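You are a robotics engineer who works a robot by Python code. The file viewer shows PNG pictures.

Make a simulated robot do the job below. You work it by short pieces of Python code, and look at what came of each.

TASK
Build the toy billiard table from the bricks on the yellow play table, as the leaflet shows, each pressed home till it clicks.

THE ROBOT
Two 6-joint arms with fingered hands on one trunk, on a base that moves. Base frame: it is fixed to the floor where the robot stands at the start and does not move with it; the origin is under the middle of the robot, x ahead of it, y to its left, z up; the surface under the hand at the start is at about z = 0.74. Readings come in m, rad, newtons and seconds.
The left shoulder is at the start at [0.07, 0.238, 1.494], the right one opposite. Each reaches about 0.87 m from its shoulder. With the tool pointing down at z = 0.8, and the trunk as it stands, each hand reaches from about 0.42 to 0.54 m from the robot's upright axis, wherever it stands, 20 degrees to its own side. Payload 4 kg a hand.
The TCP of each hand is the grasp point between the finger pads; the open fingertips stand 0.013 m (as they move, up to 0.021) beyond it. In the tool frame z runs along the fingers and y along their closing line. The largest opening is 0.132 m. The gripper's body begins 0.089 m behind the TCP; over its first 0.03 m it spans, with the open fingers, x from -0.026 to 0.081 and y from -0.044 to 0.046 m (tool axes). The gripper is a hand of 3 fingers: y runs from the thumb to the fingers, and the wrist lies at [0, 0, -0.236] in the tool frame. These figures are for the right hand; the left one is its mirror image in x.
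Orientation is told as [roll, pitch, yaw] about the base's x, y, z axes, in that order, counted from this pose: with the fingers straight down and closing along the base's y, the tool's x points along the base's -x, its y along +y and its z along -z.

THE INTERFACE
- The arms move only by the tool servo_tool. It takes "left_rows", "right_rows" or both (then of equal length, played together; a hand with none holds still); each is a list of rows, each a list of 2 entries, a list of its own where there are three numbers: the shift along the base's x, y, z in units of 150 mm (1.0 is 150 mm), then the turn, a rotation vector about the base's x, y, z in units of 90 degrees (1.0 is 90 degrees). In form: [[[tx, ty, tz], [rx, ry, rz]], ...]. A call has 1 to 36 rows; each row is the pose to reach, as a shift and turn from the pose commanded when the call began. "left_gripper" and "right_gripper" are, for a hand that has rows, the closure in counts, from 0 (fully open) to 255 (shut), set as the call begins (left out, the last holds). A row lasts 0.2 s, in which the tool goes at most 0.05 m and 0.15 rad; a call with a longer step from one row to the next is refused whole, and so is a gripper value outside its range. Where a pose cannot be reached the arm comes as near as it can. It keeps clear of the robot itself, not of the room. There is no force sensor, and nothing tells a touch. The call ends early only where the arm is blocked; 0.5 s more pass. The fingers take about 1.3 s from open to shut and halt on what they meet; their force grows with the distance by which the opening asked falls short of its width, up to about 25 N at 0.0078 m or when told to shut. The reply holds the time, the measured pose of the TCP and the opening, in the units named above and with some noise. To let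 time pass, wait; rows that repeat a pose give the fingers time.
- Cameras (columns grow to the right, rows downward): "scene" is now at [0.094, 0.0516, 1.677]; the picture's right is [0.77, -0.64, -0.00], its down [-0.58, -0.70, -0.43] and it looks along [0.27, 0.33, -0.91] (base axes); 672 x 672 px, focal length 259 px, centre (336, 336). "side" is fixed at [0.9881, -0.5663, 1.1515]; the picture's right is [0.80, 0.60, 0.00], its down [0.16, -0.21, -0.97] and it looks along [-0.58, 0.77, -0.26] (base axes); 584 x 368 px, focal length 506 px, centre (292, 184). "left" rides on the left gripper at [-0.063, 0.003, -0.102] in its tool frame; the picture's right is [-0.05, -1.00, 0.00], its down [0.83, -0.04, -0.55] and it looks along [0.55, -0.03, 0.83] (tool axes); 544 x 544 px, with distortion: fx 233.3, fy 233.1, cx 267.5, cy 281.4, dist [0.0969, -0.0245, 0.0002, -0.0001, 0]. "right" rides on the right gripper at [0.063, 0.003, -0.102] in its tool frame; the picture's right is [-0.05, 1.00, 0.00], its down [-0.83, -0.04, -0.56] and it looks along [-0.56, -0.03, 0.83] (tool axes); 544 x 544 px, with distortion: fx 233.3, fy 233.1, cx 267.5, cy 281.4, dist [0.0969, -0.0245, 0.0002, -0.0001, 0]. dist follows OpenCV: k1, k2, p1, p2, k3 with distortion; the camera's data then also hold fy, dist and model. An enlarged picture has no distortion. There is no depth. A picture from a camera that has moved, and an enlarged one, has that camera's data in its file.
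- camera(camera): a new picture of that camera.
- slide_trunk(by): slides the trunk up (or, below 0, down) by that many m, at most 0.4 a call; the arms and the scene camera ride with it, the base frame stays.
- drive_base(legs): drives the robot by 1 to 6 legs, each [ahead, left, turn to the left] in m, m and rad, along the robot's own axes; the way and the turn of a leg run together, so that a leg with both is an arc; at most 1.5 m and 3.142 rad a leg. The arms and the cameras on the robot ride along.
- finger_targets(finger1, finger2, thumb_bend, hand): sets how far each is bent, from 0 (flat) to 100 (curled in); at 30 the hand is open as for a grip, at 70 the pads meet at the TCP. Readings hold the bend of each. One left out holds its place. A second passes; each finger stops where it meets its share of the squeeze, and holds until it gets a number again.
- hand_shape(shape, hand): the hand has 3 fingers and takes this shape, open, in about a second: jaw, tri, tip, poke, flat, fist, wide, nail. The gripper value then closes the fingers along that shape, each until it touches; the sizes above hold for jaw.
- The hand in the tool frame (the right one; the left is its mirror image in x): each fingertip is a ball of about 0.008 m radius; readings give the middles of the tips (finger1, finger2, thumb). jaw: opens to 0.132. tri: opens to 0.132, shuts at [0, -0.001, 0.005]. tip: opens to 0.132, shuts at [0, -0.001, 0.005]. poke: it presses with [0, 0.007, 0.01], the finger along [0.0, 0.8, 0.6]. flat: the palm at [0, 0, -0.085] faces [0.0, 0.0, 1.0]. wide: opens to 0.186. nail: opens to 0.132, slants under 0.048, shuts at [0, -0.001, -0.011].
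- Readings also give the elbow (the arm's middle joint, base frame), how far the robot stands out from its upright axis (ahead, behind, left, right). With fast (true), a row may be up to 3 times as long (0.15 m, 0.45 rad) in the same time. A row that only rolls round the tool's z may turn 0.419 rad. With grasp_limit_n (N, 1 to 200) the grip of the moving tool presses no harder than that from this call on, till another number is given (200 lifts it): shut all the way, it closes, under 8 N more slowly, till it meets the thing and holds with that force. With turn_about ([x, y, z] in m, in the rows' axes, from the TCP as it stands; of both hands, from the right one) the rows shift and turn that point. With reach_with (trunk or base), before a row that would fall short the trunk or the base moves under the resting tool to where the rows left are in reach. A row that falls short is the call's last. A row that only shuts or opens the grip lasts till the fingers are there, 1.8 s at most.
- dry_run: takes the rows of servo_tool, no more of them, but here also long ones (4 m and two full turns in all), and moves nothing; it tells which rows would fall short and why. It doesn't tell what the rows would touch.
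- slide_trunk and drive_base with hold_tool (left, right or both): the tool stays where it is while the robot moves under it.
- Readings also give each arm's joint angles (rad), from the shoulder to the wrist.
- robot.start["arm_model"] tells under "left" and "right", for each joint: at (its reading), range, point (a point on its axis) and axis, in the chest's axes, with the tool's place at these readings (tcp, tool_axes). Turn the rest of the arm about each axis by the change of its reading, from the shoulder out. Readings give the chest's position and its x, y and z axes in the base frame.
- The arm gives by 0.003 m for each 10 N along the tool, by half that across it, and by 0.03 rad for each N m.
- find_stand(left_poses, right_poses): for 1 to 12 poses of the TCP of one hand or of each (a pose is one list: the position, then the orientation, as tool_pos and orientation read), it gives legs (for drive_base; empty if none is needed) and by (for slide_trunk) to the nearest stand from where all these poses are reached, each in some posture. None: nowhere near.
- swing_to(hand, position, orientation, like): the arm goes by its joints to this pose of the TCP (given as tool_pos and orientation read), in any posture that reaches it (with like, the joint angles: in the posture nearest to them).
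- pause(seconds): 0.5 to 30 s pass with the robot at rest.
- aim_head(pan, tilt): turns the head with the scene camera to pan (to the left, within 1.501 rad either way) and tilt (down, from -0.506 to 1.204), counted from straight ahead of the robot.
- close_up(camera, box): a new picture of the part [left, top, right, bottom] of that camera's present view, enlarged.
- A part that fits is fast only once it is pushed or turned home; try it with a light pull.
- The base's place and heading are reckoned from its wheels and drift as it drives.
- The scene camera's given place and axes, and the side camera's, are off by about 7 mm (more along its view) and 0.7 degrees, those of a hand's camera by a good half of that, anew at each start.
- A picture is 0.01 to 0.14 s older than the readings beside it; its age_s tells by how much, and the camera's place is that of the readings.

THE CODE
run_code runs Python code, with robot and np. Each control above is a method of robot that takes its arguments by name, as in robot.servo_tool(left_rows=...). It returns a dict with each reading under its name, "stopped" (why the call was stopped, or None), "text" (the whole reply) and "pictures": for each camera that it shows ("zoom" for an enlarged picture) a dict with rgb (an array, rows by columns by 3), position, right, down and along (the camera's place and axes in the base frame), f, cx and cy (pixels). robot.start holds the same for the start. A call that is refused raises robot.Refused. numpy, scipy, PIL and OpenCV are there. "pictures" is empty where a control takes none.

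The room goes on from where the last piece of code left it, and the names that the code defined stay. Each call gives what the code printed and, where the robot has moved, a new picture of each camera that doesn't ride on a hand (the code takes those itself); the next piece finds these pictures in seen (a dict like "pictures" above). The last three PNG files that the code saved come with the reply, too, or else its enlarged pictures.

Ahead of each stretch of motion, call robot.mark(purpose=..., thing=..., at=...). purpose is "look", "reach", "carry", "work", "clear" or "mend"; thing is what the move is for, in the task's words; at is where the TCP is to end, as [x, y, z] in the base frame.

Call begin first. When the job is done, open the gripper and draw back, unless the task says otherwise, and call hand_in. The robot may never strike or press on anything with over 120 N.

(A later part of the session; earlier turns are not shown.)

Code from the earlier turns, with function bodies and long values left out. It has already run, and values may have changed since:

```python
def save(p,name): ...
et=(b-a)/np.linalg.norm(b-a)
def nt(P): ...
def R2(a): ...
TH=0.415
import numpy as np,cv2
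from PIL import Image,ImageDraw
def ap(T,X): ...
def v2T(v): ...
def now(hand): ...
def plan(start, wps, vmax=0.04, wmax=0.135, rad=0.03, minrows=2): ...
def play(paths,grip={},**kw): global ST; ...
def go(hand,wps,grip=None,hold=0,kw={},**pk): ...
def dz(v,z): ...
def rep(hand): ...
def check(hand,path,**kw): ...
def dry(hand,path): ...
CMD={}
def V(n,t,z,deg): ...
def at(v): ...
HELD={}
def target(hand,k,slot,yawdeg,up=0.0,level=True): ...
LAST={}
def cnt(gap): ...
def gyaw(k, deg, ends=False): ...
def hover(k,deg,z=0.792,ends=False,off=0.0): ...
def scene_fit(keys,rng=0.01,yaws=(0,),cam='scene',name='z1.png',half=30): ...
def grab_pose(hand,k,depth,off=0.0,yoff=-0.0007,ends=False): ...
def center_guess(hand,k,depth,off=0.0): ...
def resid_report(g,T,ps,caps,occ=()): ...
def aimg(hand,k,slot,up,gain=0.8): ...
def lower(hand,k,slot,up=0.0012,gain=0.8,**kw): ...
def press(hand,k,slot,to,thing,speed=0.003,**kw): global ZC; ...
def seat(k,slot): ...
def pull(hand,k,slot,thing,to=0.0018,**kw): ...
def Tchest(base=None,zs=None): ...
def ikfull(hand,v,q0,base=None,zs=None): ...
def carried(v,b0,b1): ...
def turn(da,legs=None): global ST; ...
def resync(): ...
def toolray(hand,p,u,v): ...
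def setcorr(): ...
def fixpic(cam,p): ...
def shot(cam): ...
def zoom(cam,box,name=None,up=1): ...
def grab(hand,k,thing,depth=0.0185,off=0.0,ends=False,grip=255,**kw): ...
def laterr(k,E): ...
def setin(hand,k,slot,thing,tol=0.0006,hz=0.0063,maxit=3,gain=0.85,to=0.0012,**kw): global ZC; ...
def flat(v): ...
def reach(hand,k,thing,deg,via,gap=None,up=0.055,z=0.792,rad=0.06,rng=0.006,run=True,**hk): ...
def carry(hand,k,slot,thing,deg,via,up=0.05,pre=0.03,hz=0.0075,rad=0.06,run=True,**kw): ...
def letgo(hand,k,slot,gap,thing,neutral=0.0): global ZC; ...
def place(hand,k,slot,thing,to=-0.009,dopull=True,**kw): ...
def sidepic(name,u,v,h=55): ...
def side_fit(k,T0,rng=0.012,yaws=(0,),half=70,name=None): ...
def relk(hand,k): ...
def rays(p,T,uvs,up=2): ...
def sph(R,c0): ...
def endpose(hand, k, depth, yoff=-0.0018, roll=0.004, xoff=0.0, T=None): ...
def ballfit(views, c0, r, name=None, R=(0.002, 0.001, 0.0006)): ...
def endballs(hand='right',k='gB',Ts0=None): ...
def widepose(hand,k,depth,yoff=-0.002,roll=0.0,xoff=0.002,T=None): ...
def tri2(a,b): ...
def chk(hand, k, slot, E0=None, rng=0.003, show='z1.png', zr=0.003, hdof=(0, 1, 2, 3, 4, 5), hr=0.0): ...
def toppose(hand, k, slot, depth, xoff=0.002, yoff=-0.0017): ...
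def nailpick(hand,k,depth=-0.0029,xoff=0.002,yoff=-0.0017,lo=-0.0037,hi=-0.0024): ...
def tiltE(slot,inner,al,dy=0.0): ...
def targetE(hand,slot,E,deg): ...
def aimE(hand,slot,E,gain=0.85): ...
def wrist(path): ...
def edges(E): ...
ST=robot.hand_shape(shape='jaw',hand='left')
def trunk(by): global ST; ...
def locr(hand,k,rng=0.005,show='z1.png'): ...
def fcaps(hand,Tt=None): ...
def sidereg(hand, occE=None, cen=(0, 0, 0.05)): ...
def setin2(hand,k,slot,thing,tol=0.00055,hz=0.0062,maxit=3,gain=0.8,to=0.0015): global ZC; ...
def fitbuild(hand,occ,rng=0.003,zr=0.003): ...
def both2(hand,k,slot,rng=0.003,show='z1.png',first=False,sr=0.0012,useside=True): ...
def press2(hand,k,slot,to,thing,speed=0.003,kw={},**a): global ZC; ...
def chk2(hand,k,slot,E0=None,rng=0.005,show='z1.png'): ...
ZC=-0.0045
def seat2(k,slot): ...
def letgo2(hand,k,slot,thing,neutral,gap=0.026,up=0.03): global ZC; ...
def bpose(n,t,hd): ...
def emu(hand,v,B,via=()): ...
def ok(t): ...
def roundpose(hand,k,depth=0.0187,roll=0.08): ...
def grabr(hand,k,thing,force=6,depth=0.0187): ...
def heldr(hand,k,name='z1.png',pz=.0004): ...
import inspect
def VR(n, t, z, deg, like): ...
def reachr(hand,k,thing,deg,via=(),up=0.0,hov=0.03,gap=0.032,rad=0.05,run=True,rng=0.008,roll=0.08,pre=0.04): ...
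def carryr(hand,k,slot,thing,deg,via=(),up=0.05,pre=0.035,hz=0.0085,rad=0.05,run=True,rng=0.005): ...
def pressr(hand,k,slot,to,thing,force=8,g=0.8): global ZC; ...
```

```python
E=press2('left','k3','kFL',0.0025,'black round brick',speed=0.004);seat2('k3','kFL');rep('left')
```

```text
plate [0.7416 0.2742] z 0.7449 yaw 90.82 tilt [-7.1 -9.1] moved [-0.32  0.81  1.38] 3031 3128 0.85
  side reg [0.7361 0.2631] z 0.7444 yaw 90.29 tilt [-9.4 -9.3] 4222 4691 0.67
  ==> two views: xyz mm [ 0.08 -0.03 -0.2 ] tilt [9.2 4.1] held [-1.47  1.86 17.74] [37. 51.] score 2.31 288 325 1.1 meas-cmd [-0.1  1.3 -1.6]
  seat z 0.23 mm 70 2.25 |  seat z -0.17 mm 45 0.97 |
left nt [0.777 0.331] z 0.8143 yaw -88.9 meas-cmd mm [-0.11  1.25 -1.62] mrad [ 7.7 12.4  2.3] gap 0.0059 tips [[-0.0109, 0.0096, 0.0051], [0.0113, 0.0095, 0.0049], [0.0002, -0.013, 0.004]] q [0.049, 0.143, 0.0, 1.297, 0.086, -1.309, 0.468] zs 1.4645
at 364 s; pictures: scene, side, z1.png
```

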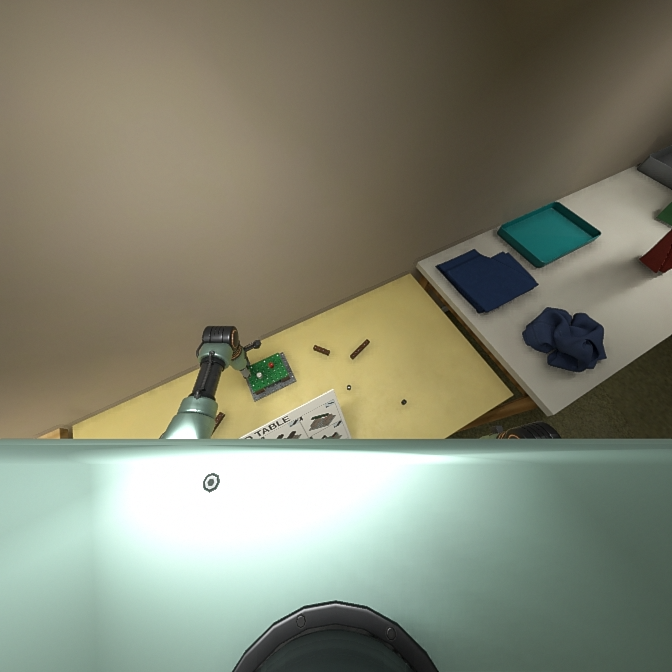

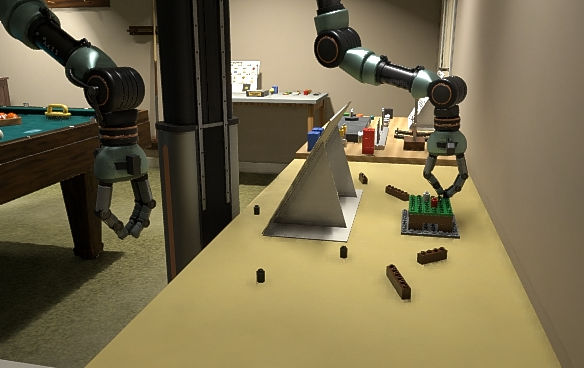

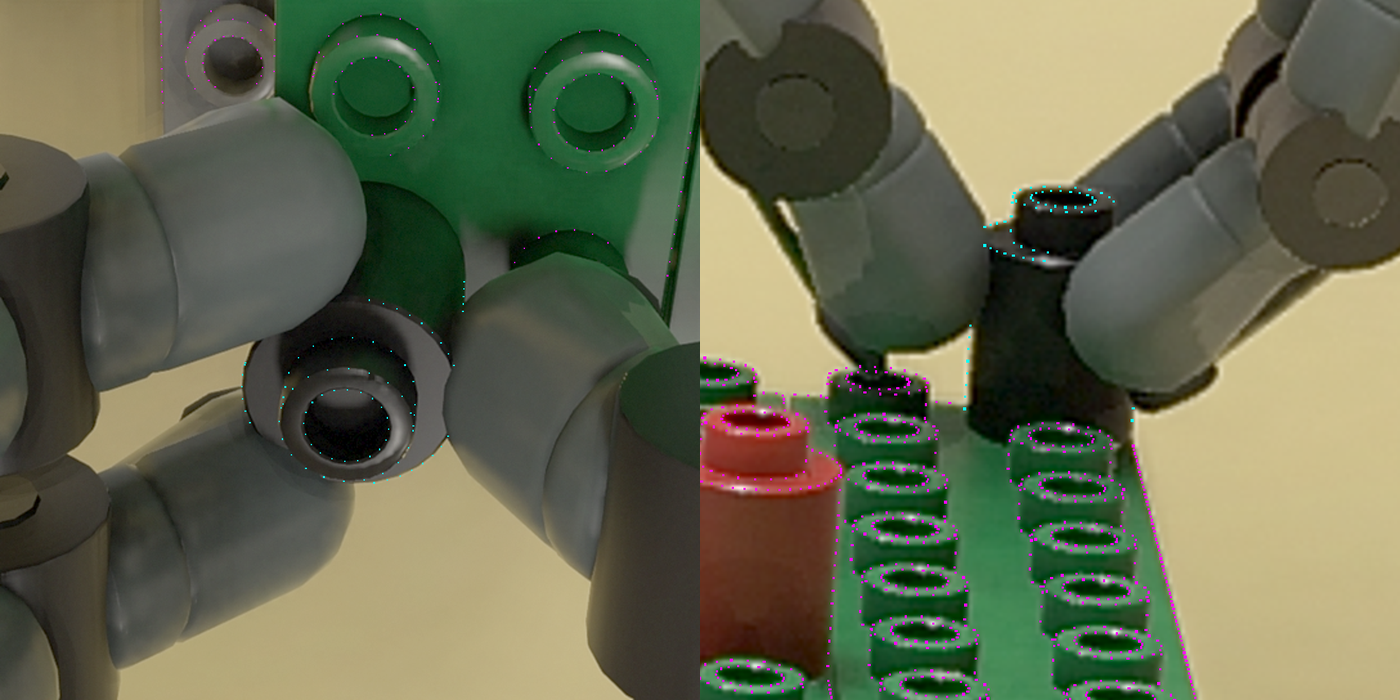

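```python
letgo2('left','k3','kFL','black round brick',neutral=-0.0008,gap=0.028,up=0.02);rep('left')
trunk(0.03)
Tb=fitbuild('left',[],0.004)
def arc(B1,N=12):
    b0=np.array(ST['robot x, y, heading']);x,y,h=b0;D=R2(-h)@(B1[:2]-b0[:2]);da=B1[2]-h;v=R2(-da/2)@D/np.sinc(da/2/np.pi);out=[]
    for s in np.linspace(0,1,N):
        d=R2(h)@R2(s*da/2)@(v*s*np.sinc(s*da/2/np.pi));out.append(np.r_[b0[:2]+d,h+s*da])
    return out
b0=np.array(ST['robot x, y, heading']);B4=bpose(0.15,0.40,28)
gR=V(0.315,0.254,0.81,80);pre=carried(gR,B4,b0);print('right pre',nt(pre[:3]),np.degrees(pre[5]-TH))
A=arc(B4);print(np.round([np.r_[nt(b),np.degrees(b[2]-TH)] for b in A],3))
sw=np.array([carried(pre,b0,b) for b in A]);print(np.round([nt(x[:3]) for x in sw],3));check('right',sw)
pl=V(0.549,0.66,0.86,-73);sl=np.array([carried(pl,b0,b) for b in A]);print(np.round([nt(x[:3]) for x in sl],3));check('left',sl)
for z in(0.83,0.81,0.79,0.762):
    for dg in (80,45,0):print(z,dg,ok(emu('right',V(0.315,0.254,z,dg),B4)))
```

```text
left nt [0.777 0.331] z 0.8337 yaw -89.0 meas-cmd mm [-0.52  0.82  1.08] mrad [ 9.2 11.   1. ] gap 0.0301 tips [[-0.0121, 0.023, 0.0052], [0.0124, 0.023, 0.0046], [0.0007, -0.0237, 0.0041]] q [0.03, 0.15, 0.0, 1.375, 0.091, -1.368, 0.475] zs 1.4645
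trunk 1.4645 -> 1.4941 None
left [-0.1  1.2 -1.2  8.2 10.4  0.5]
right [ 1.3 -0.8 -1.3 -5.4 -7.  -0.3]
plate [0.7418 0.2733] z 0.7437 yaw 90.67 tilt [3.2 0.7] moved [ 0.56 -0.77 -1.16] 3607 3675 0.93
right pre [0.228 0.027] 24.7845047312859
[[  0.254   0.246 -27.215]
 [  0.251   0.263 -22.196]
 [  0.247   0.28  -17.176]
 [  0.241   0.297 -12.157]
 [  0.234   0.313  -7.137]
 [  0.225   0.328  -2.118]
 [  0.216   0.343   2.902]
 [  0.205   0.357   7.922]
 [  0.192   0.369  12.941]
 [  0.179   0.381  17.961]
 [  0.165   0.391  22.98 ]
 [  0.15    0.4    28.   ]]
[[0.228 0.027]
 [0.244 0.043]
 [0.26  0.061]
 [0.273 0.079]
 [0.285 0.099]
 [0.295 0.119]
 [0.303 0.141]
 [0.309 0.163]
 [0.314 0.185]
 [0.316 0.208]
 [0.317 0.231]
 [0.315 0.254]]
check right rows 12 ik err 0.123 arm clr 0.149 hand clr 0.028 qmin [-0.86 -0.4   1.19] qmax [-0.67 -0.11  1.77]
[[ 0.549  0.66 ]
 [ 0.509  0.702]
 [ 0.465  0.739]
 [ 0.419  0.773]
 [ 0.369  0.803]
 [ 0.317  0.828]
 [ 0.263  0.849]
 [ 0.208  0.865]
 [ 0.151  0.876]
 [ 0.094  0.882]
 [ 0.036  0.883]
 [-0.021  0.879]]
check left rows 12 ik err 0.110 arm clr 0.108 hand clr 0.044 qmin [-1.15  0.27  0.25] qmax [-0.98  0.94  1.63]
0.83 80 OK
0.83 45 OK
0.83 0 OK
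0.81 80 OK
0.81 45 OK
0.81 0 OK
0.79 80 OK
0.79 45 OK
0.79 0 OK
0.762 80 OK
0.762 45 OK
0.762 0 OK
at 368 s; pictures: scene, side, 2089_zoom.png, 2090_zoom.png, 2091_zoom.png
```

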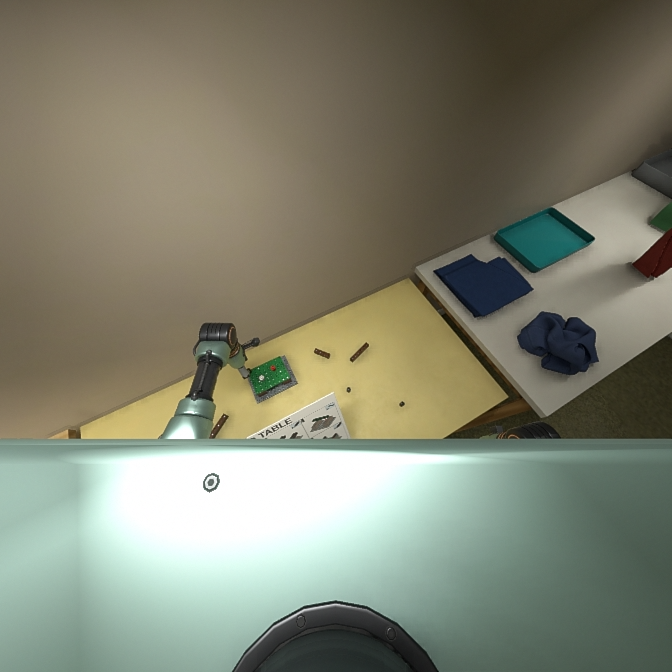

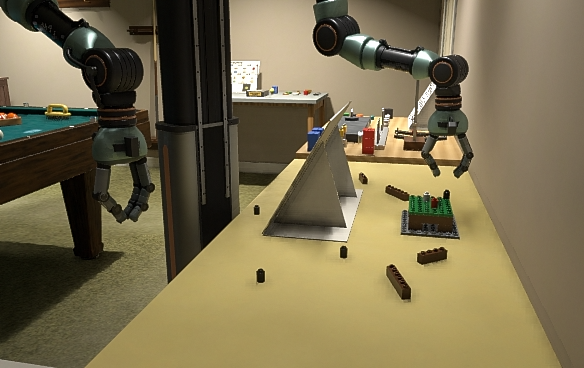

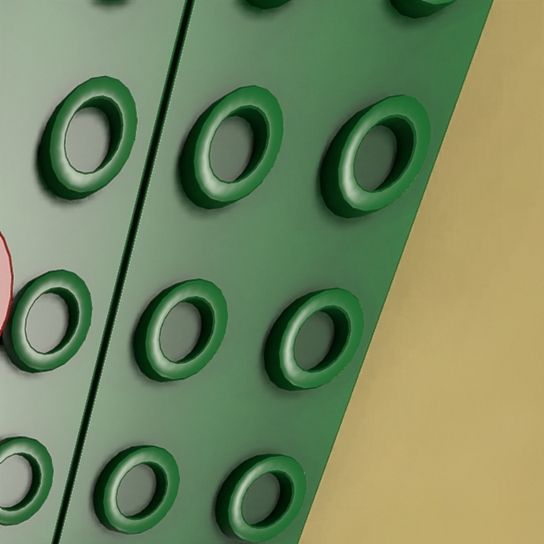

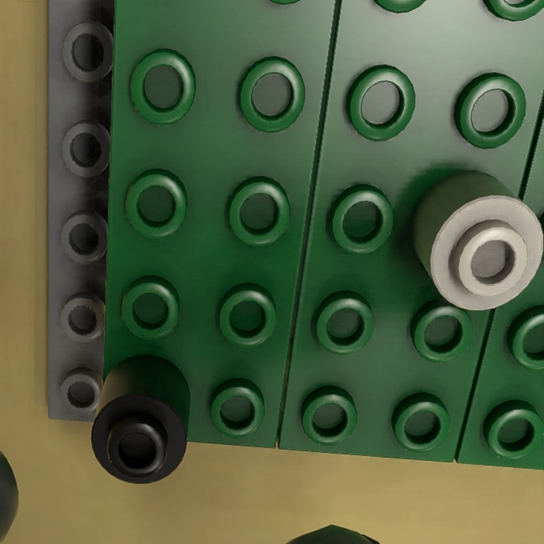

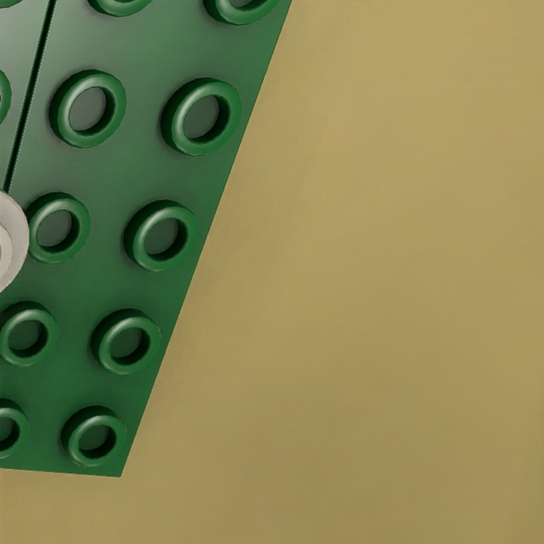

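```python
z=robot.close_up(camera='side',box=[280,70,440,190])['pictures']['zoom'];save(z,'z1.png')
S=shot('side')
def ray(S,u,v,z):
    d=np.array(S['along'])+(u-S['cx'])/S['f']*np.array(S['right'])+(v-S['cy'])/S['f']*np.array(S['down']);p=np.array(S['position']);return p+d*(z-p[2])/d[2]
for u,v in[(296,158),(315,150),(368,153),(345,150),(464,165)]:print(u,v,nt(ray(S,u,v,0.7436)))
for n in(0.30,0.295):
    for zz in(0.82,0.81):print(n,zz,ok(emu('right',V(n,0.254,zz,80),B4)))
```

```text
296 158 [0.263 0.93 ]
315 150 [0.306 1.1  ]
368 153 [0.524 1.088]
345 150 [0.426 1.128]
464 165 [0.878 0.95 ]
0.3 0.82 OK
0.3 0.81 OK
0.295 0.82 OK
0.295 0.81 OK
at 368 s; pictures: scene, side, z1.png
```

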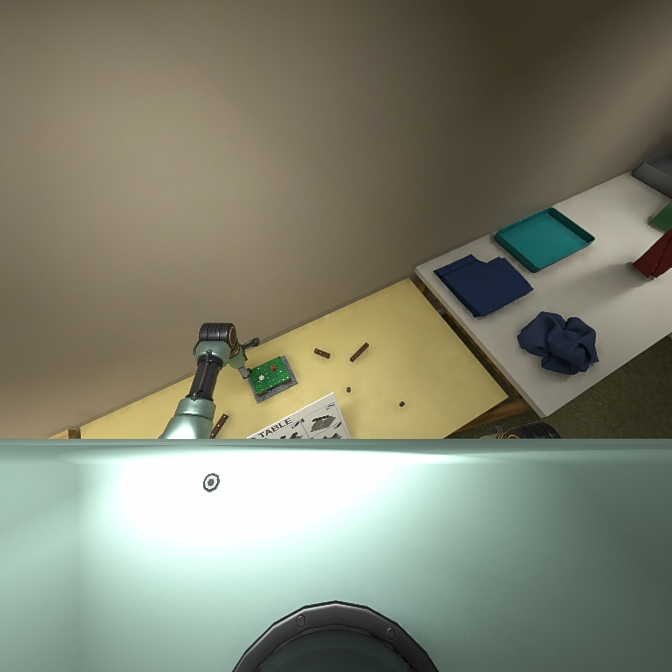

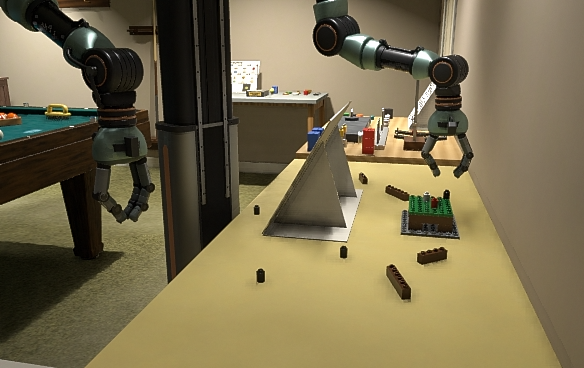

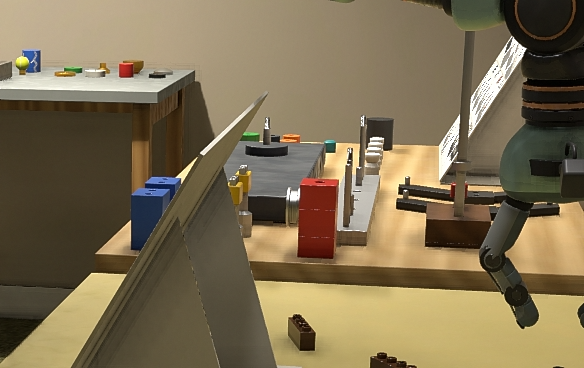

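```python
gR=V(0.302,0.252,0.812,80);gR[3]=0.08;pre=carried(gR,B4,b0)
pR=plan(CMD['right'],[pre]);pl=V(0.549,0.66,0.875,-73)
pL=plan(CMD['left'],[V(0.72,0.60,0.875,-80),pl],rad=0.08)
print(len(pR),len(pL));check('right',wrist(pR));check('left',pL);dry('right',pR);dry('left',pL)
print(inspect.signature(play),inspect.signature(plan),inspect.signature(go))
```

```text
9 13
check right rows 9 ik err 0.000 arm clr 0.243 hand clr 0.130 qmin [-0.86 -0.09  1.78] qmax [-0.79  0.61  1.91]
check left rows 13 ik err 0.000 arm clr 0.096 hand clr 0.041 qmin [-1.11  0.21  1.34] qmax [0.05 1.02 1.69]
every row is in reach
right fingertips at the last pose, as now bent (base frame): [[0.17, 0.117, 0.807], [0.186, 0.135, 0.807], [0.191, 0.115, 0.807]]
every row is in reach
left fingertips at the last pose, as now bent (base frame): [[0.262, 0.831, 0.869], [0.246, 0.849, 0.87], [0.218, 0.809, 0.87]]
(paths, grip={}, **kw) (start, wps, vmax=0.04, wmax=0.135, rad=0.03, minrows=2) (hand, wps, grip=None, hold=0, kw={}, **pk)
at 368 s; pictures: scene, side
```

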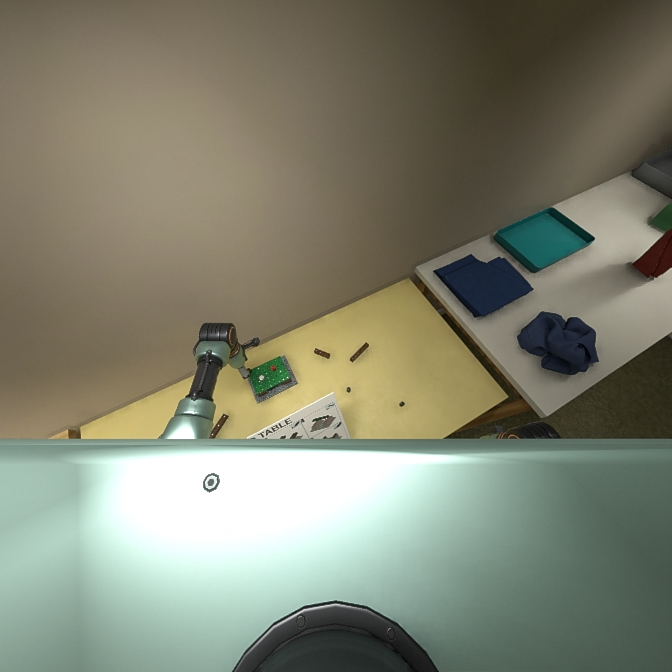

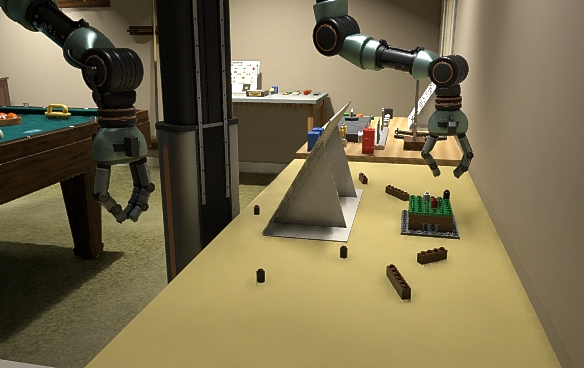

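```python
robot.mark(purpose="reach",thing="black round brick in front of the leaflet",at=at(V(0.315,0.254,0.762,80)))
ST=robot.hand_shape(shape='jaw',hand='right');print(ST['right_shape'],ST['right_finger_gap'])
pR=plan(CMD['right'],[pre],minrows=13);print(len(pR))
if len(pR)<len(pL):pR=np.vstack([pR]+[pR[-1:]]*(len(pL)-len(pR)))
play({'left':pL,'right':pR[:len(pL)] if len(pR)==len(pL) else pR},{'left':cnt(0.036),'right':cnt(0.032)});print(ST['stopped']);rep('left');rep('right')
```

```text
jaw 0.1245
13
None
left nt [0.549 0.66 ] z 0.8762 yaw -73.0 meas-cmd mm [-0.2  -0.38  1.22] mrad [10.8  8.7 -0.8] gap 0.0375 tips [[-0.0118, 0.0269, 0.0042], [0.0121, 0.0253, 0.0054], [-0.0002, -0.0279, 0.0039]] q [-1.127, 1.012, 0.0, 1.714, 0.775, -0.534, 1.035] zs 1.4938
right nt [0.219 0.038] z 0.8120 yaw 24.5 meas-cmd mm [-0.44  1.12 -0.01] mrad [-4.9 -6.7 -4.6] gap 0.0327 tips [[0.0126, 0.025, 0.0049], [-0.0119, 0.024, 0.0056], [0.0001, -0.0256, 0.0044]] q [-0.867, -0.077, 0.0, 1.777, -0.003, -0.969, -2.527] zs 1.4938
at 373 s; pictures: scene, side
```

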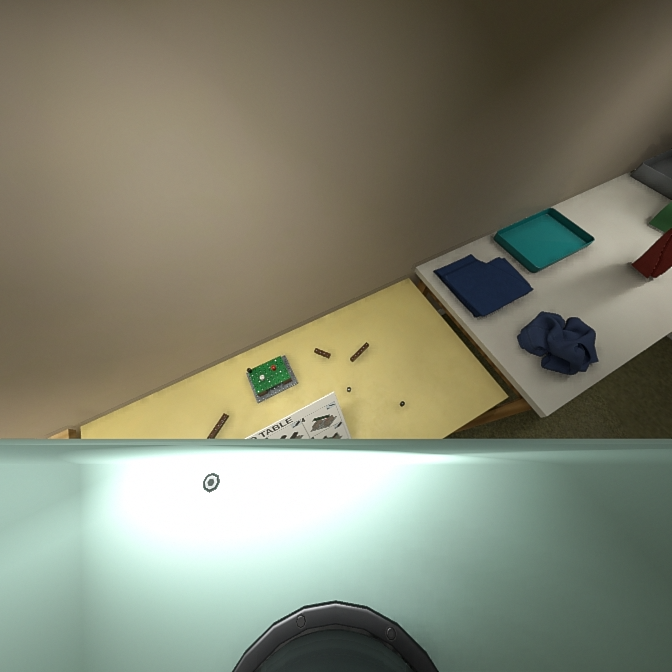

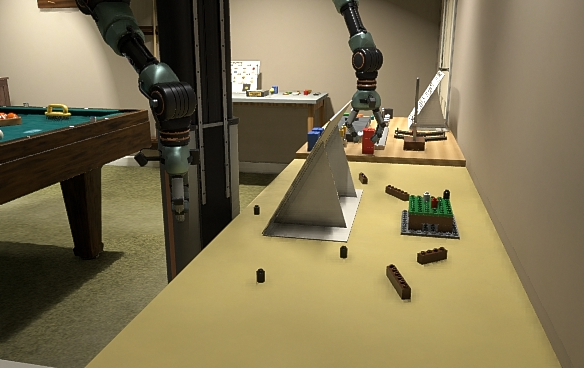

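```python
def legto(B):
    x,y,h=ST['robot x, y, heading'];D=R2(-h)@(B[:2]-np.array([x,y]));da=B[2]-h;v=R2(-da/2)@D/np.sinc(da/2/np.pi);return [[float(v[0]),float(v[1]),float(da)]]
print(legto(B4))
turn(0,legs=legto(B4));resync();rep('right')
save(shot('right'),'z2.png')
```

```text
[[-0.10664085542261077, 0.16072550145472758, 0.9636921905584124]]
left meas-carried [ 4.8  0.7 -0.4 11.7  7.3  0. ]
right meas-carried [ 3.9 -0.2 -0.7 -2.3 -3.7 -3.1]
base [0.148 0.401] heading 27.2 zs 1.4943
left resync [ 0.   0.  -0.4 11.7  7.3  0. ] reading-cam [ 0.9 -0.8 -0.6]
right resync [ 0.   0.  -0.7 -2.3 -3.7  0. ] reading-cam [ 0.6 -0.3 -0.1]
right nt [0.301 0.249] z 0.8113 yaw 79.0 meas-cmd mm [ 0.    0.   -0.69] mrad [-2.3 -3.7  0. ] gap 0.0327 tips [[0.0126, 0.025, 0.0049], [-0.0119, 0.024, 0.0056], [0.0001, -0.0256, 0.0044]] q [-0.869, -0.075, 0.0, 1.778, -0.002, -0.969, -2.527] zs 1.4943
at 376 s; pictures: scene, side, z2.png
```

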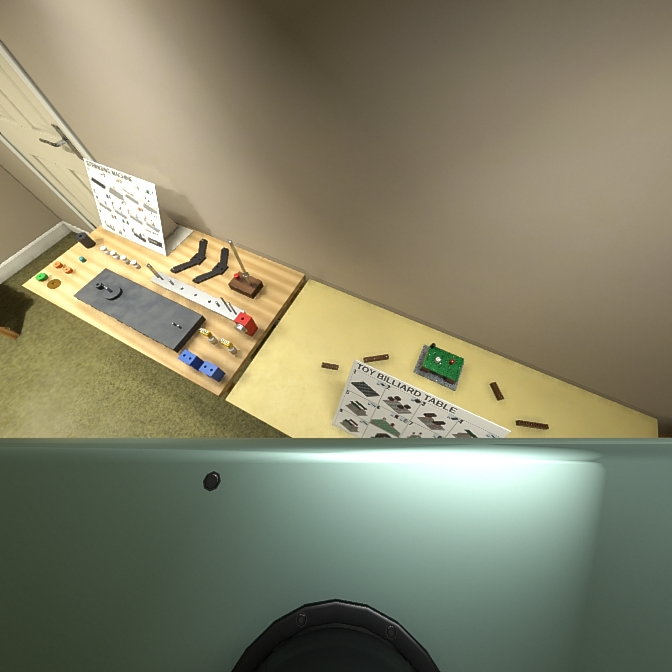

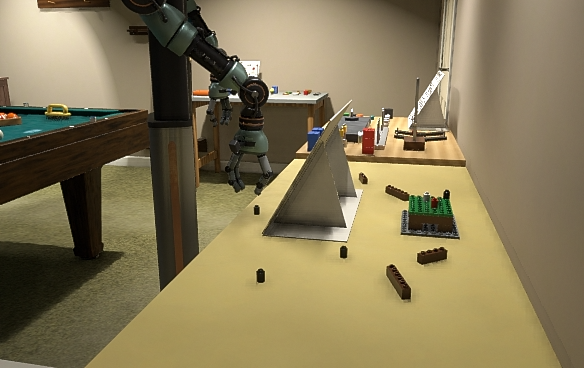

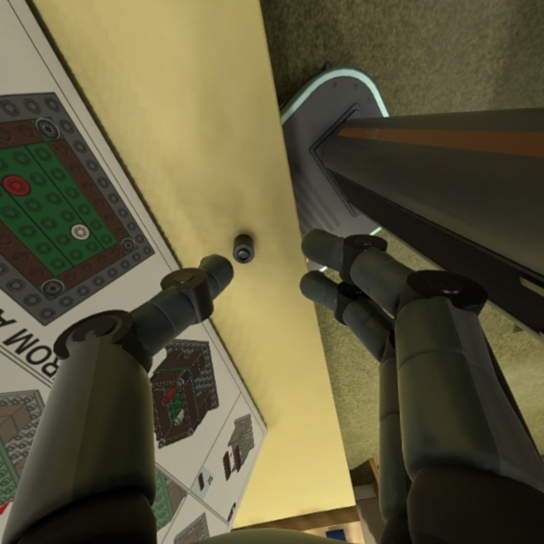

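```python
locr('right','k4',0.02);relk('right','k4')
z=robot.close_up(camera='right',box=[0,70,270,340])['pictures']['zoom'];Image.fromarray(np.asarray(z['rgb']).astype(np.uint8)).rotate(-105-0,expand=True,resample=Image.BICUBIC).resize((1100,1100)).save('z2.png')
```

```text
k4 [0.3177 0.2584] z 0.7436 yaw -23.78 tilt [0. 0.] moved [-1.3  4.6  0. ] 2.29 {'n': 142, 'N': 156, 'sg': 0.56, 'sd': [0.02, 0.03, 0.0, 0.0, 0.0, 0.0]}
  part in tool: mm [-11.89 -20.05  66.4 ] up mrad [-3.7 77.7] yaw -102.80
at 376 s; pictures: z1.png, z2.png
```

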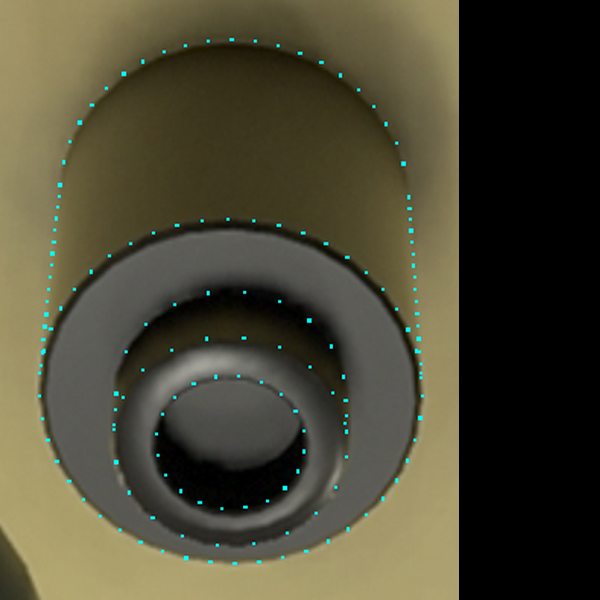

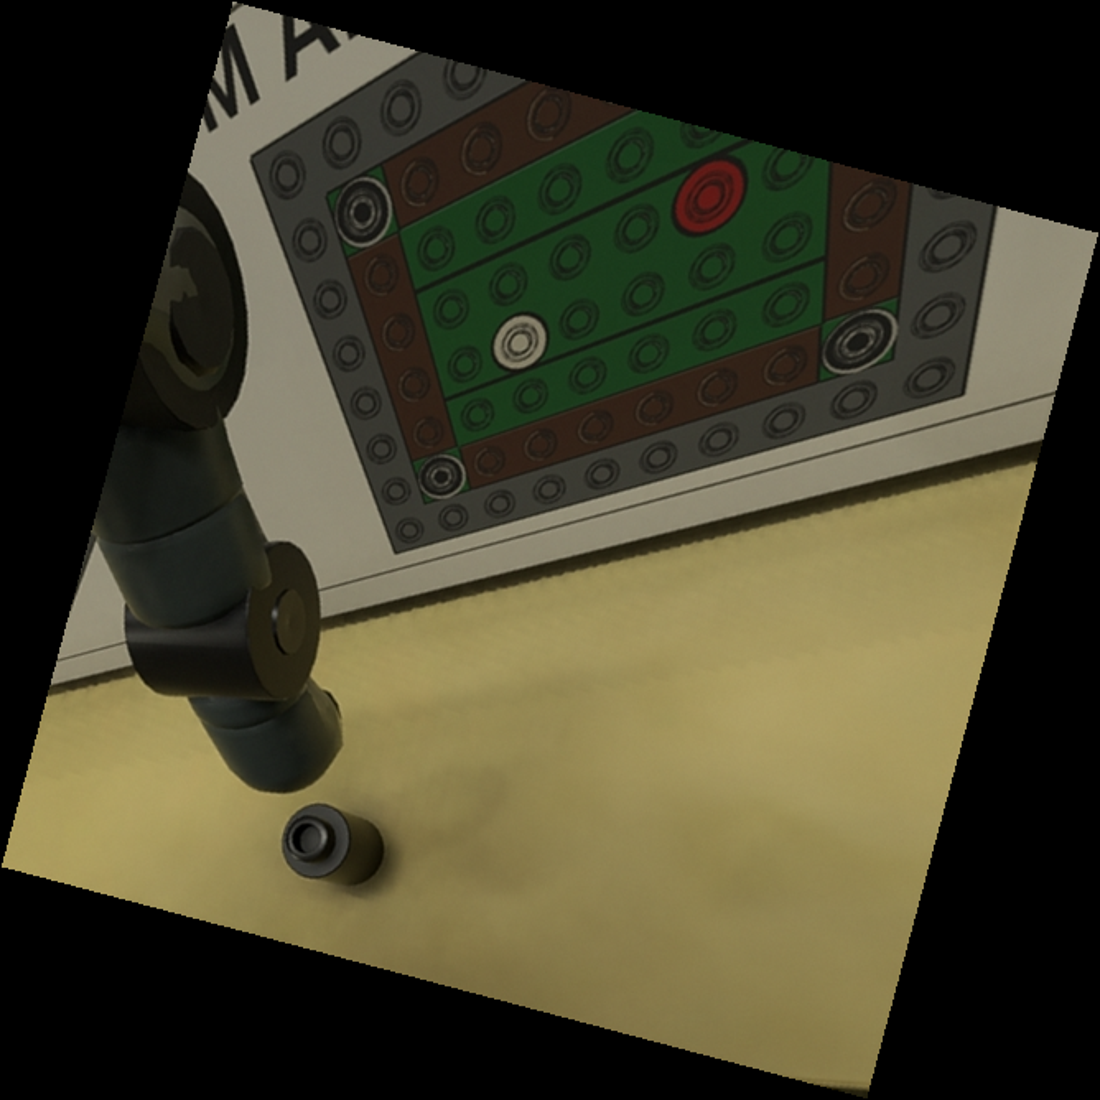

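```python
v=roundpose('right','k4',0.0187);print(nt(v[:3]),v);c=CMD['right']
p=plan(c,[(dz(v,0.02),0.01),(v,0.009)],rad=0.006);check('right',wrist(p));check('right',p);dry('right',p)
print(nt(ap(v2T(v),[0,0,-.2364])))
out=[(dz(v,0.03),0.015),VR(0.315,0.20,0.815,80,v),VR(0.315,0.06,0.83,80,v)]
p=plan(c,[v]+out,rad=0.03);check('right',wrist(p));dry('right',p)
```

```text
[0.32 0.26] [0.18798193 0.36688883 0.76290448 0.08225705 0.00374485 1.7935053 ]
check right rows 8 ik err 0.000 arm clr 0.107 hand clr -0.015 qmin [-0.84 -0.08  1.54] qmax [-0.69 -0.06  1.76]
check right rows 8 ik err 0.000 arm clr 0.124 hand clr 0.002 qmin [-0.88 -0.12  1.55] qmax [-0.73 -0.1   1.76]
every row is in reach
right fingertips at the last pose, as now bent (base frame): [[0.166, 0.349, 0.76], [0.162, 0.373, 0.76], [0.213, 0.372, 0.757]]
[0.339 0.257]
check right rows 10 ik err 0.000 arm clr 0.115 hand clr -0.007 qmin [-1.06 -0.07  1.59] qmax [-0.72  0.53  1.79]
every row is in reach
right fingertips at the last pose, as now bent (base frame): [[0.243, 0.164, 0.827], [0.238, 0.187, 0.827], [0.289, 0.188, 0.824]]
at 376 s; pictures: scene, side
```

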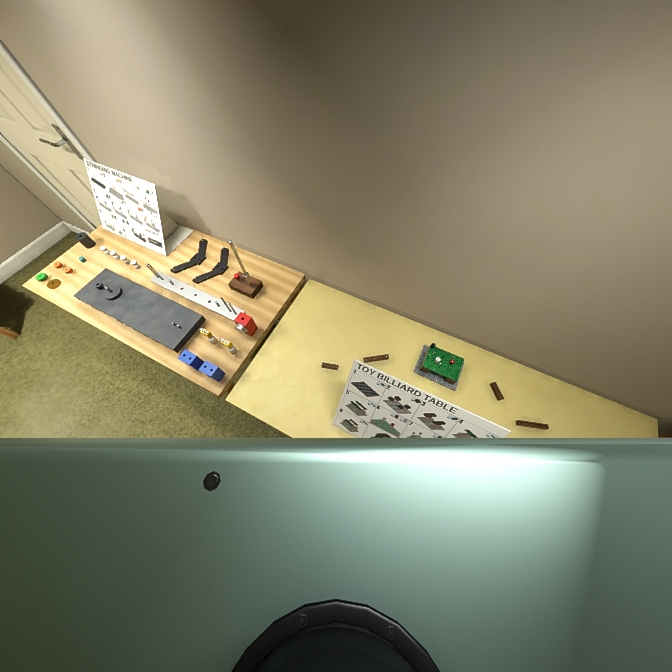

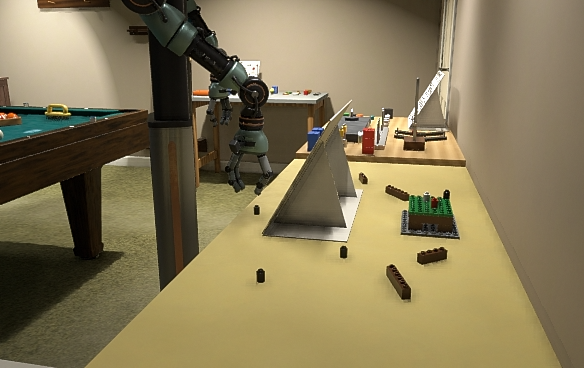

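```python
z=robot.close_up(camera='right',box=[0,0,300,300])['pictures']['zoom'];z=fixpic('right',z);save(z,'z1.png')
zs=robot.close_up(camera='side',box=[205,120,365,245])['pictures']['zoom'];Image.fromarray(np.asarray(zs['rgb']).astype(np.uint8)).resize((1168,736),Image.BICUBIC).save('z2.png');print(zs['rgb'].shape)
```

```text
(368, 584, 3)
at 376 s; pictures: z1.png, z2.png
```

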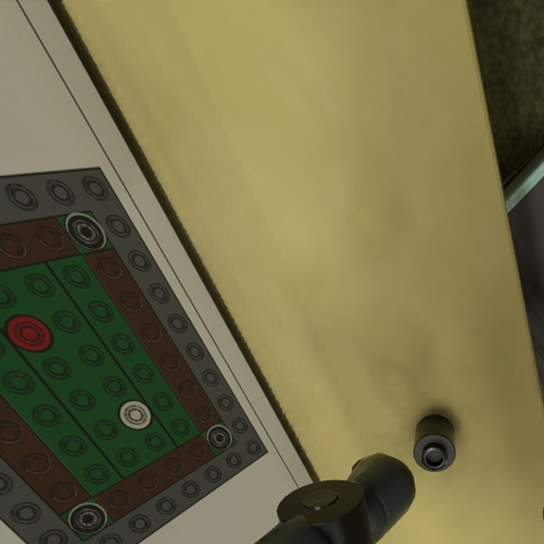

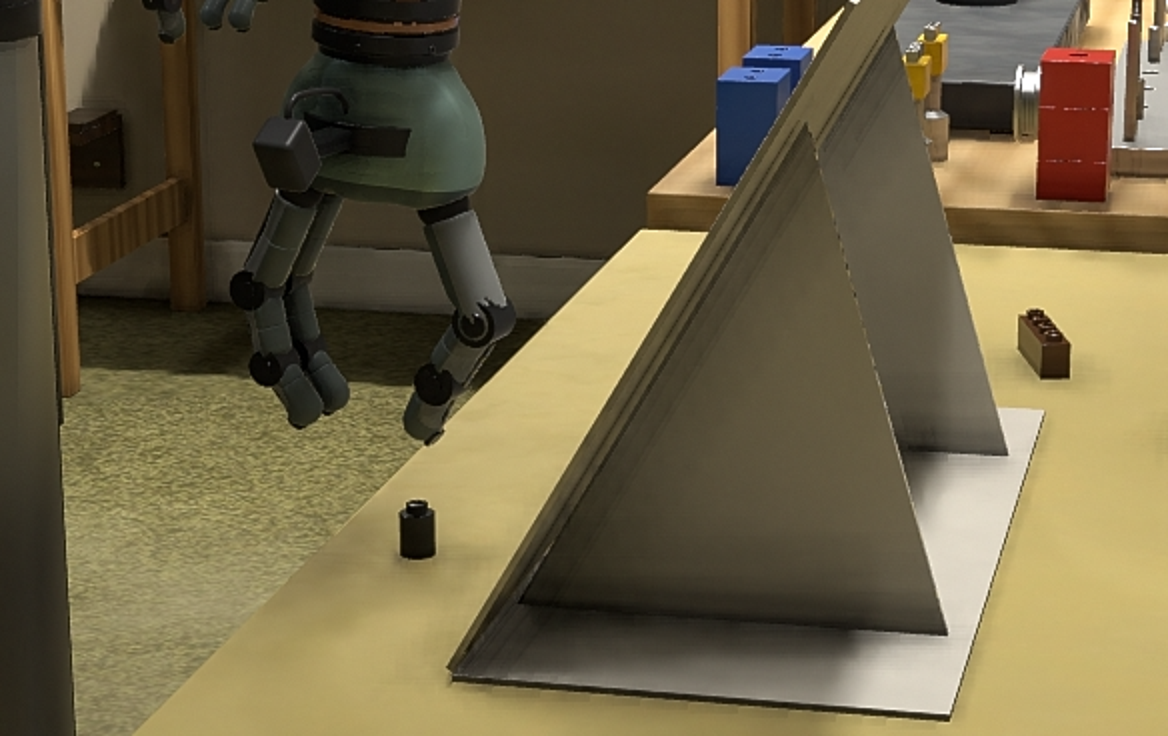

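```python
for u,v_ in[(62,0),(190,242),(318,482)]:print([nt(ray(z,u,v_,zz)) for zz in(0.7436,0.747)])
# leaflet plane from the printed base plate's corners (a rectangle): use foot and known top
Tt=now('right');print(nt(Tt[:3,3]),Tt[2,3])
S=fixpic('side',zs)
for nm,(u,v_) in dict(tip=(425,420),kn=(515,315),dj=(455,385),palm=(485,150)).items():
    d=np.array(S['along'])+(u/2-S['cx'])/S['f']*np.array(S['right'])+(v_/2-S['cy'])/S['f']*np.array(S['down']);p0=np.array(S['position'])
    s=(0.245-p0[:2]@et)/(d[:2]@et);P=p0+s*d;print(nm,nt(P),round(P[2],4))
for nm,(u,v_) in dict(foot=(449,668),r=(418,548)).items():print(nm,nt(ray(S,u/2,v_/2,0.7436 if nm=='r' else 0.747)))
```

```text
[array([0.372, 0.123]), array([0.37 , 0.125])]
[array([0.372, 0.177]), array([0.37 , 0.177])]
[array([0.371, 0.267]), array([0.37 , 0.265])]
[0.301 0.249] 0.811311732696491
tip [0.32  0.245] 0.8053
kn [0.36  0.245] 0.8533
dj [0.333 0.245] 0.8215
palm [0.348 0.245] 0.9225
foot [0.369 0.111]
r [0.312 0.258]
at 376 s; pictures: none, as the robot has not moved
```

```python
grabr('right','k4','black round brick',force=6,depth=0.0187)
```

```text
k4 [0.3179 0.2582] z 0.7436 yaw -23.78 tilt [0. 0.] moved [ 0.2 -0.1  0. ] 2.54 {'n': 150, 'N': 155, 'sg': 1.68, 'sd': [0.04, 0.05, 0.0, 0.0, 0.0, 0.0]}
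  part in tool: mm [ 2.94 -0.11 17.9 ] up mrad [-1.5 76.6] yaw -102.76
right nt [0.32  0.261] z 0.7617 yaw 79.0 meas-cmd mm [-0.52  0.63 -1.25] mrad [-5.6 -5.1 -0.2] gap 0.005 tips [[0.0123, 0.0109, 0.0045], [-0.0121, 0.0113, 0.0057], [-0.0001, -0.0119, 0.0036]] q [-0.71, -0.063, 0.0, 1.548, 0.0, -0.895, -2.513] zs 1.4939
in hand [ 2.45  0.62 17.91] [-7. 70.] 2.18 {'n': 89, 'N': 92, 'sg': 1.57, 'sd': [0.14, 0.24, 0.27, 9.18, 6.87, 0.0]}
at 380 s; pictures: scene, side, z1.png
```

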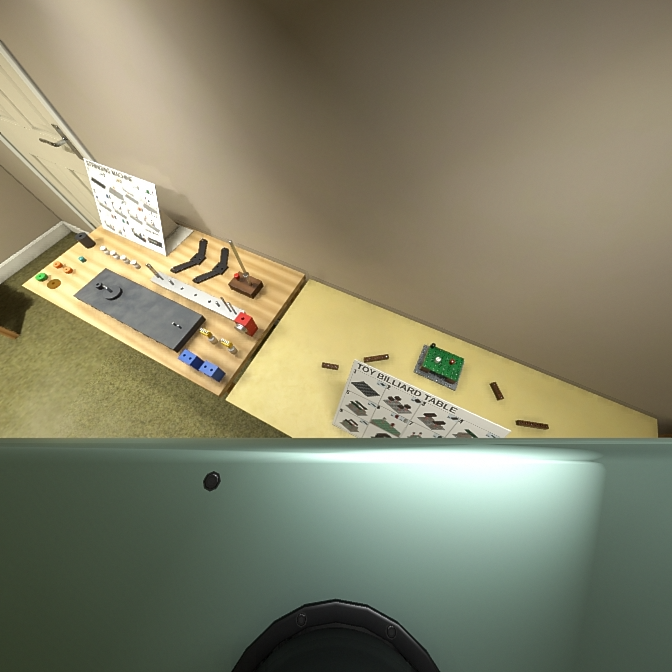

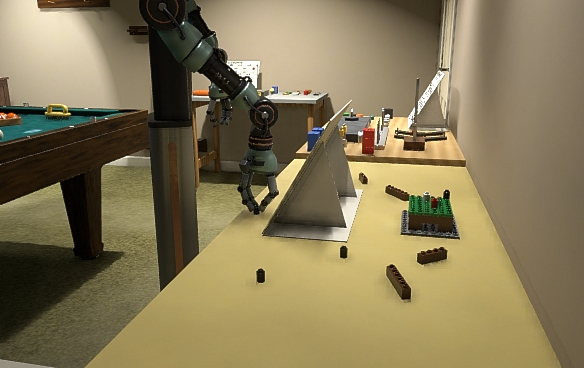

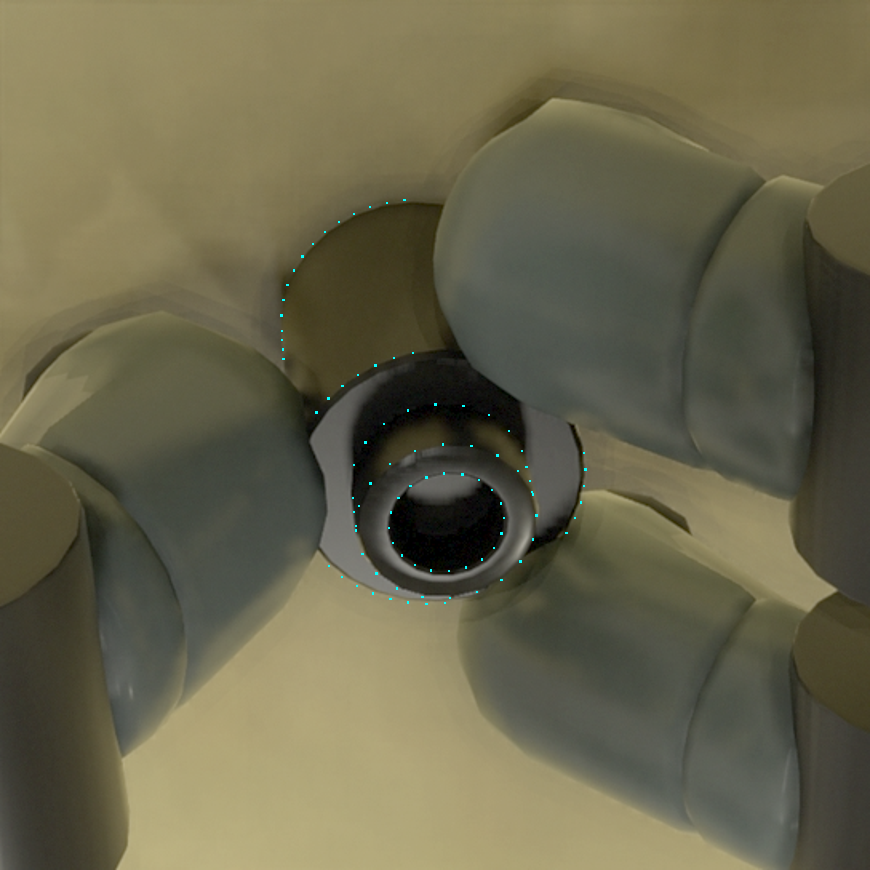

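```python
c=CMD['right'].copy()
robot.mark(purpose="carry",thing="black round brick",at=at(target('right','k4','kNL',85,0)))
go('right',[(dz(c,0.014),0.007)]);s=heldr('right','k4')
H=HELD['right']
if s>1.5 and 0.0165<H[2,3]<0.0200:
    c=CMD['right'].copy()
    p=plan(c,[(VR(0.314,0.25,0.805,79,c),0.02),VR(0.312,0.18,0.82,80,c),VR(0.315,0.07,0.845,82,c)],rad=0.03);dry('right',p)
    play({'right':p});print(ST['stopped']);rep('right')
    BR=bpose(0.257,0.248,28);b0=np.array(ST['robot x, y, heading']);sw=np.array([carried(CMD['right'],b0,b) for b in arc(BR)]);check('right',wrist(sw))
    sl=np.array([carried(CMD['left'],b0,b) for b in arc(BR)]);print([nt(x[:3]) for x in sl[[0,-1]]])
```

```text
in hand [ 1.92  0.92 18.18] [ 6. 64.] 2.46 {'n': 85, 'N': 90, 'sg': 1.19, 'sd': [0.1, 0.24, 0.31, 7.92, 4.87, 0.0]}
every row is in reach
right fingertips at the last pose, as now bent (base frame): [[0.253, 0.176, 0.84], [0.246, 0.199, 0.841], [0.272, 0.194, 0.84]]
None
right nt [0.313 0.069] z 0.8442 yaw 81.7 meas-cmd mm [-0.95 -1.63 -0.84] mrad [-0.2 -6.3 -5.5] gap 0.0062 tips [[0.0121, 0.0106, 0.0055], [-0.0121, 0.0113, 0.0057], [-0.0001, -0.0119, 0.0036]] q [-1.117, 0.543, 0.0, 1.803, 0.466, -0.719, -2.396] zs 1.4937
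check right rows 12 ik err 0.000 arm clr 0.142 hand clr 0.039 qmin [-1.1   0.54  1.38] qmax [-0.99  0.93  1.81]
[array([-0.012,  0.881]), array([0.09 , 0.725])]
at 383 s; pictures: scene, side, z1.png
```

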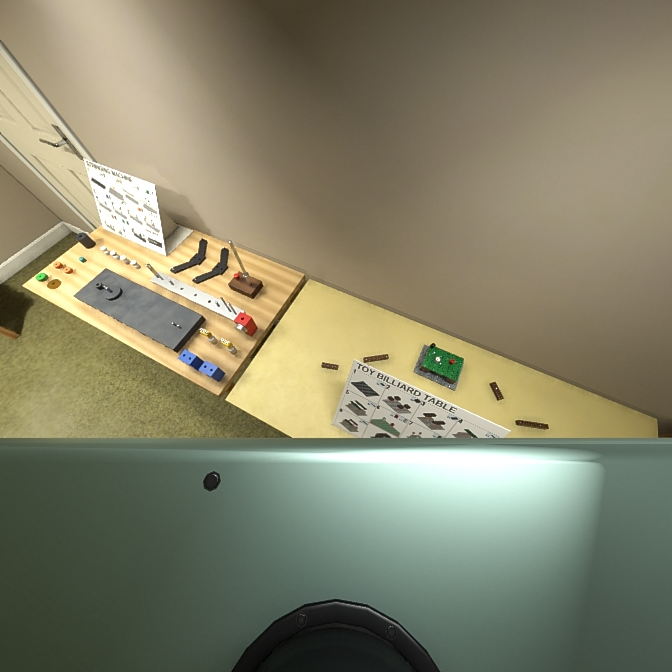

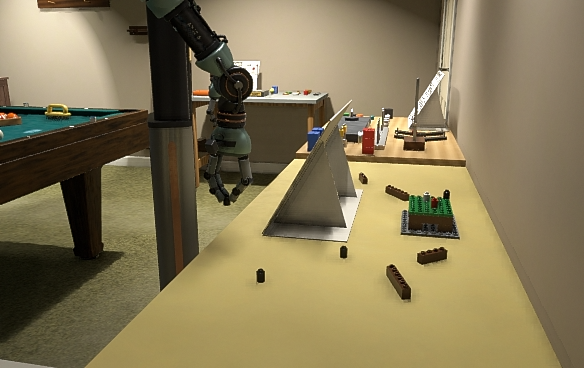

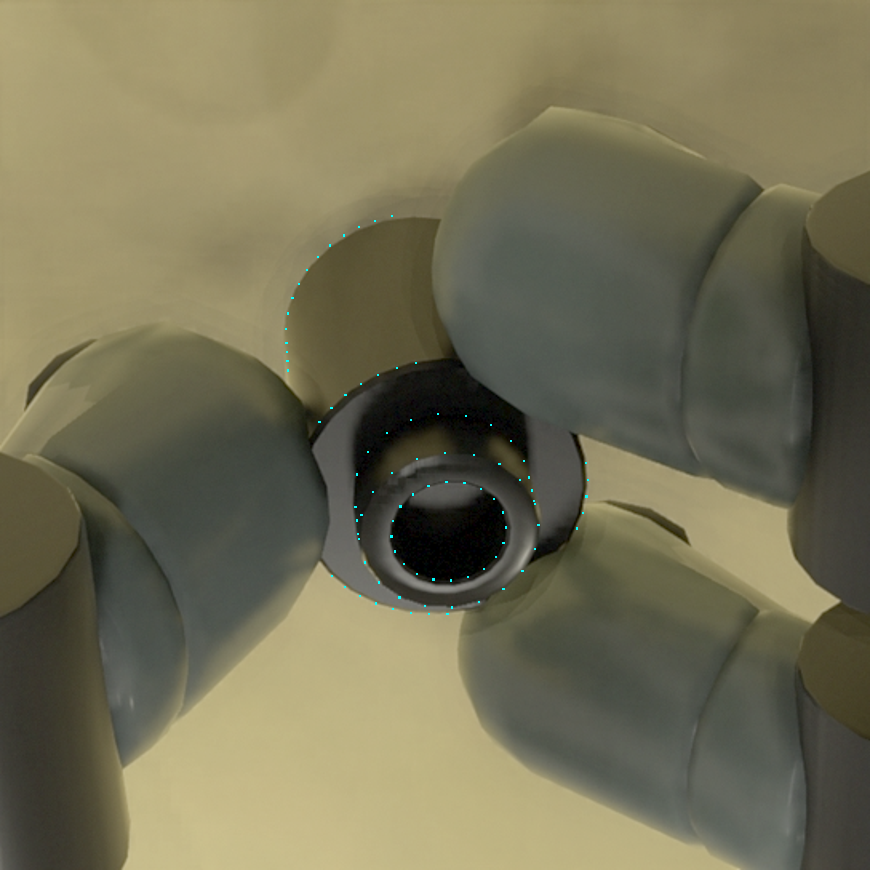

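```python
turn(0,legs=legto(BR));resync();heldr('right','k4')
o=scene_fit(['plate','k2','b14a','b16a','k1'],rng=0.016,name='z2.png')
```

```text
left meas-carried [-0.8 -4.7  1.6 12.2  9.4 -1.7]
right meas-carried [-4.  -6.5 -0.8  0.1 -4.  -6.7]
base [0.264 0.248] heading 28.4 zs 1.4934
left resync [ 0.   0.   1.6 12.2  9.4  0. ] reading-cam [ 0.7 -1.8 -0.8]
right resync [ 0.   0.  -0.8  0.1 -4.   0. ] reading-cam [ 1.1 -0.7  0.6]
in hand [ 1.73  1.01 18.37] [ 8. 72.] 3.19 {'n': 90, 'N': 91, 'sg': 1.79, 'sd': [0.14, 0.28, 0.35, 10.58, 6.82, 0.0]}
scene plate [0.7422 0.2628] z 0.7428 yaw 90.25 tilt [0. 0.] vs POS nt [ 0.   -0.01] 2.33 5373 5530 0.73
scene k2 [0.5792 0.0422] z 0.7428 yaw 0.00 tilt [0. 0.] vs POS nt [0.013 0.013] 0.26 52 157 1.54
scene b14a [0.7434 0.0512] z 0.7428 yaw 39.26 tilt [0. 0.] vs POS nt [ 0.004 -0.005] 2.94 444 460 0.7
scene b16a [ 0.6804 -0.0797] z 0.7428 yaw 108.59 tilt [0. 0.] vs POS nt [ 0.005 -0.005] 1.74 463 651 0.53
scene k1 [ 0.4263 -0.097 ] z 0.7428 yaw 0.00 tilt [0. 0.] vs POS nt [-0.005  0.009] 0.03 0 158 0.35
at 385 s; pictures: scene, side, z1.png, z2.png
```

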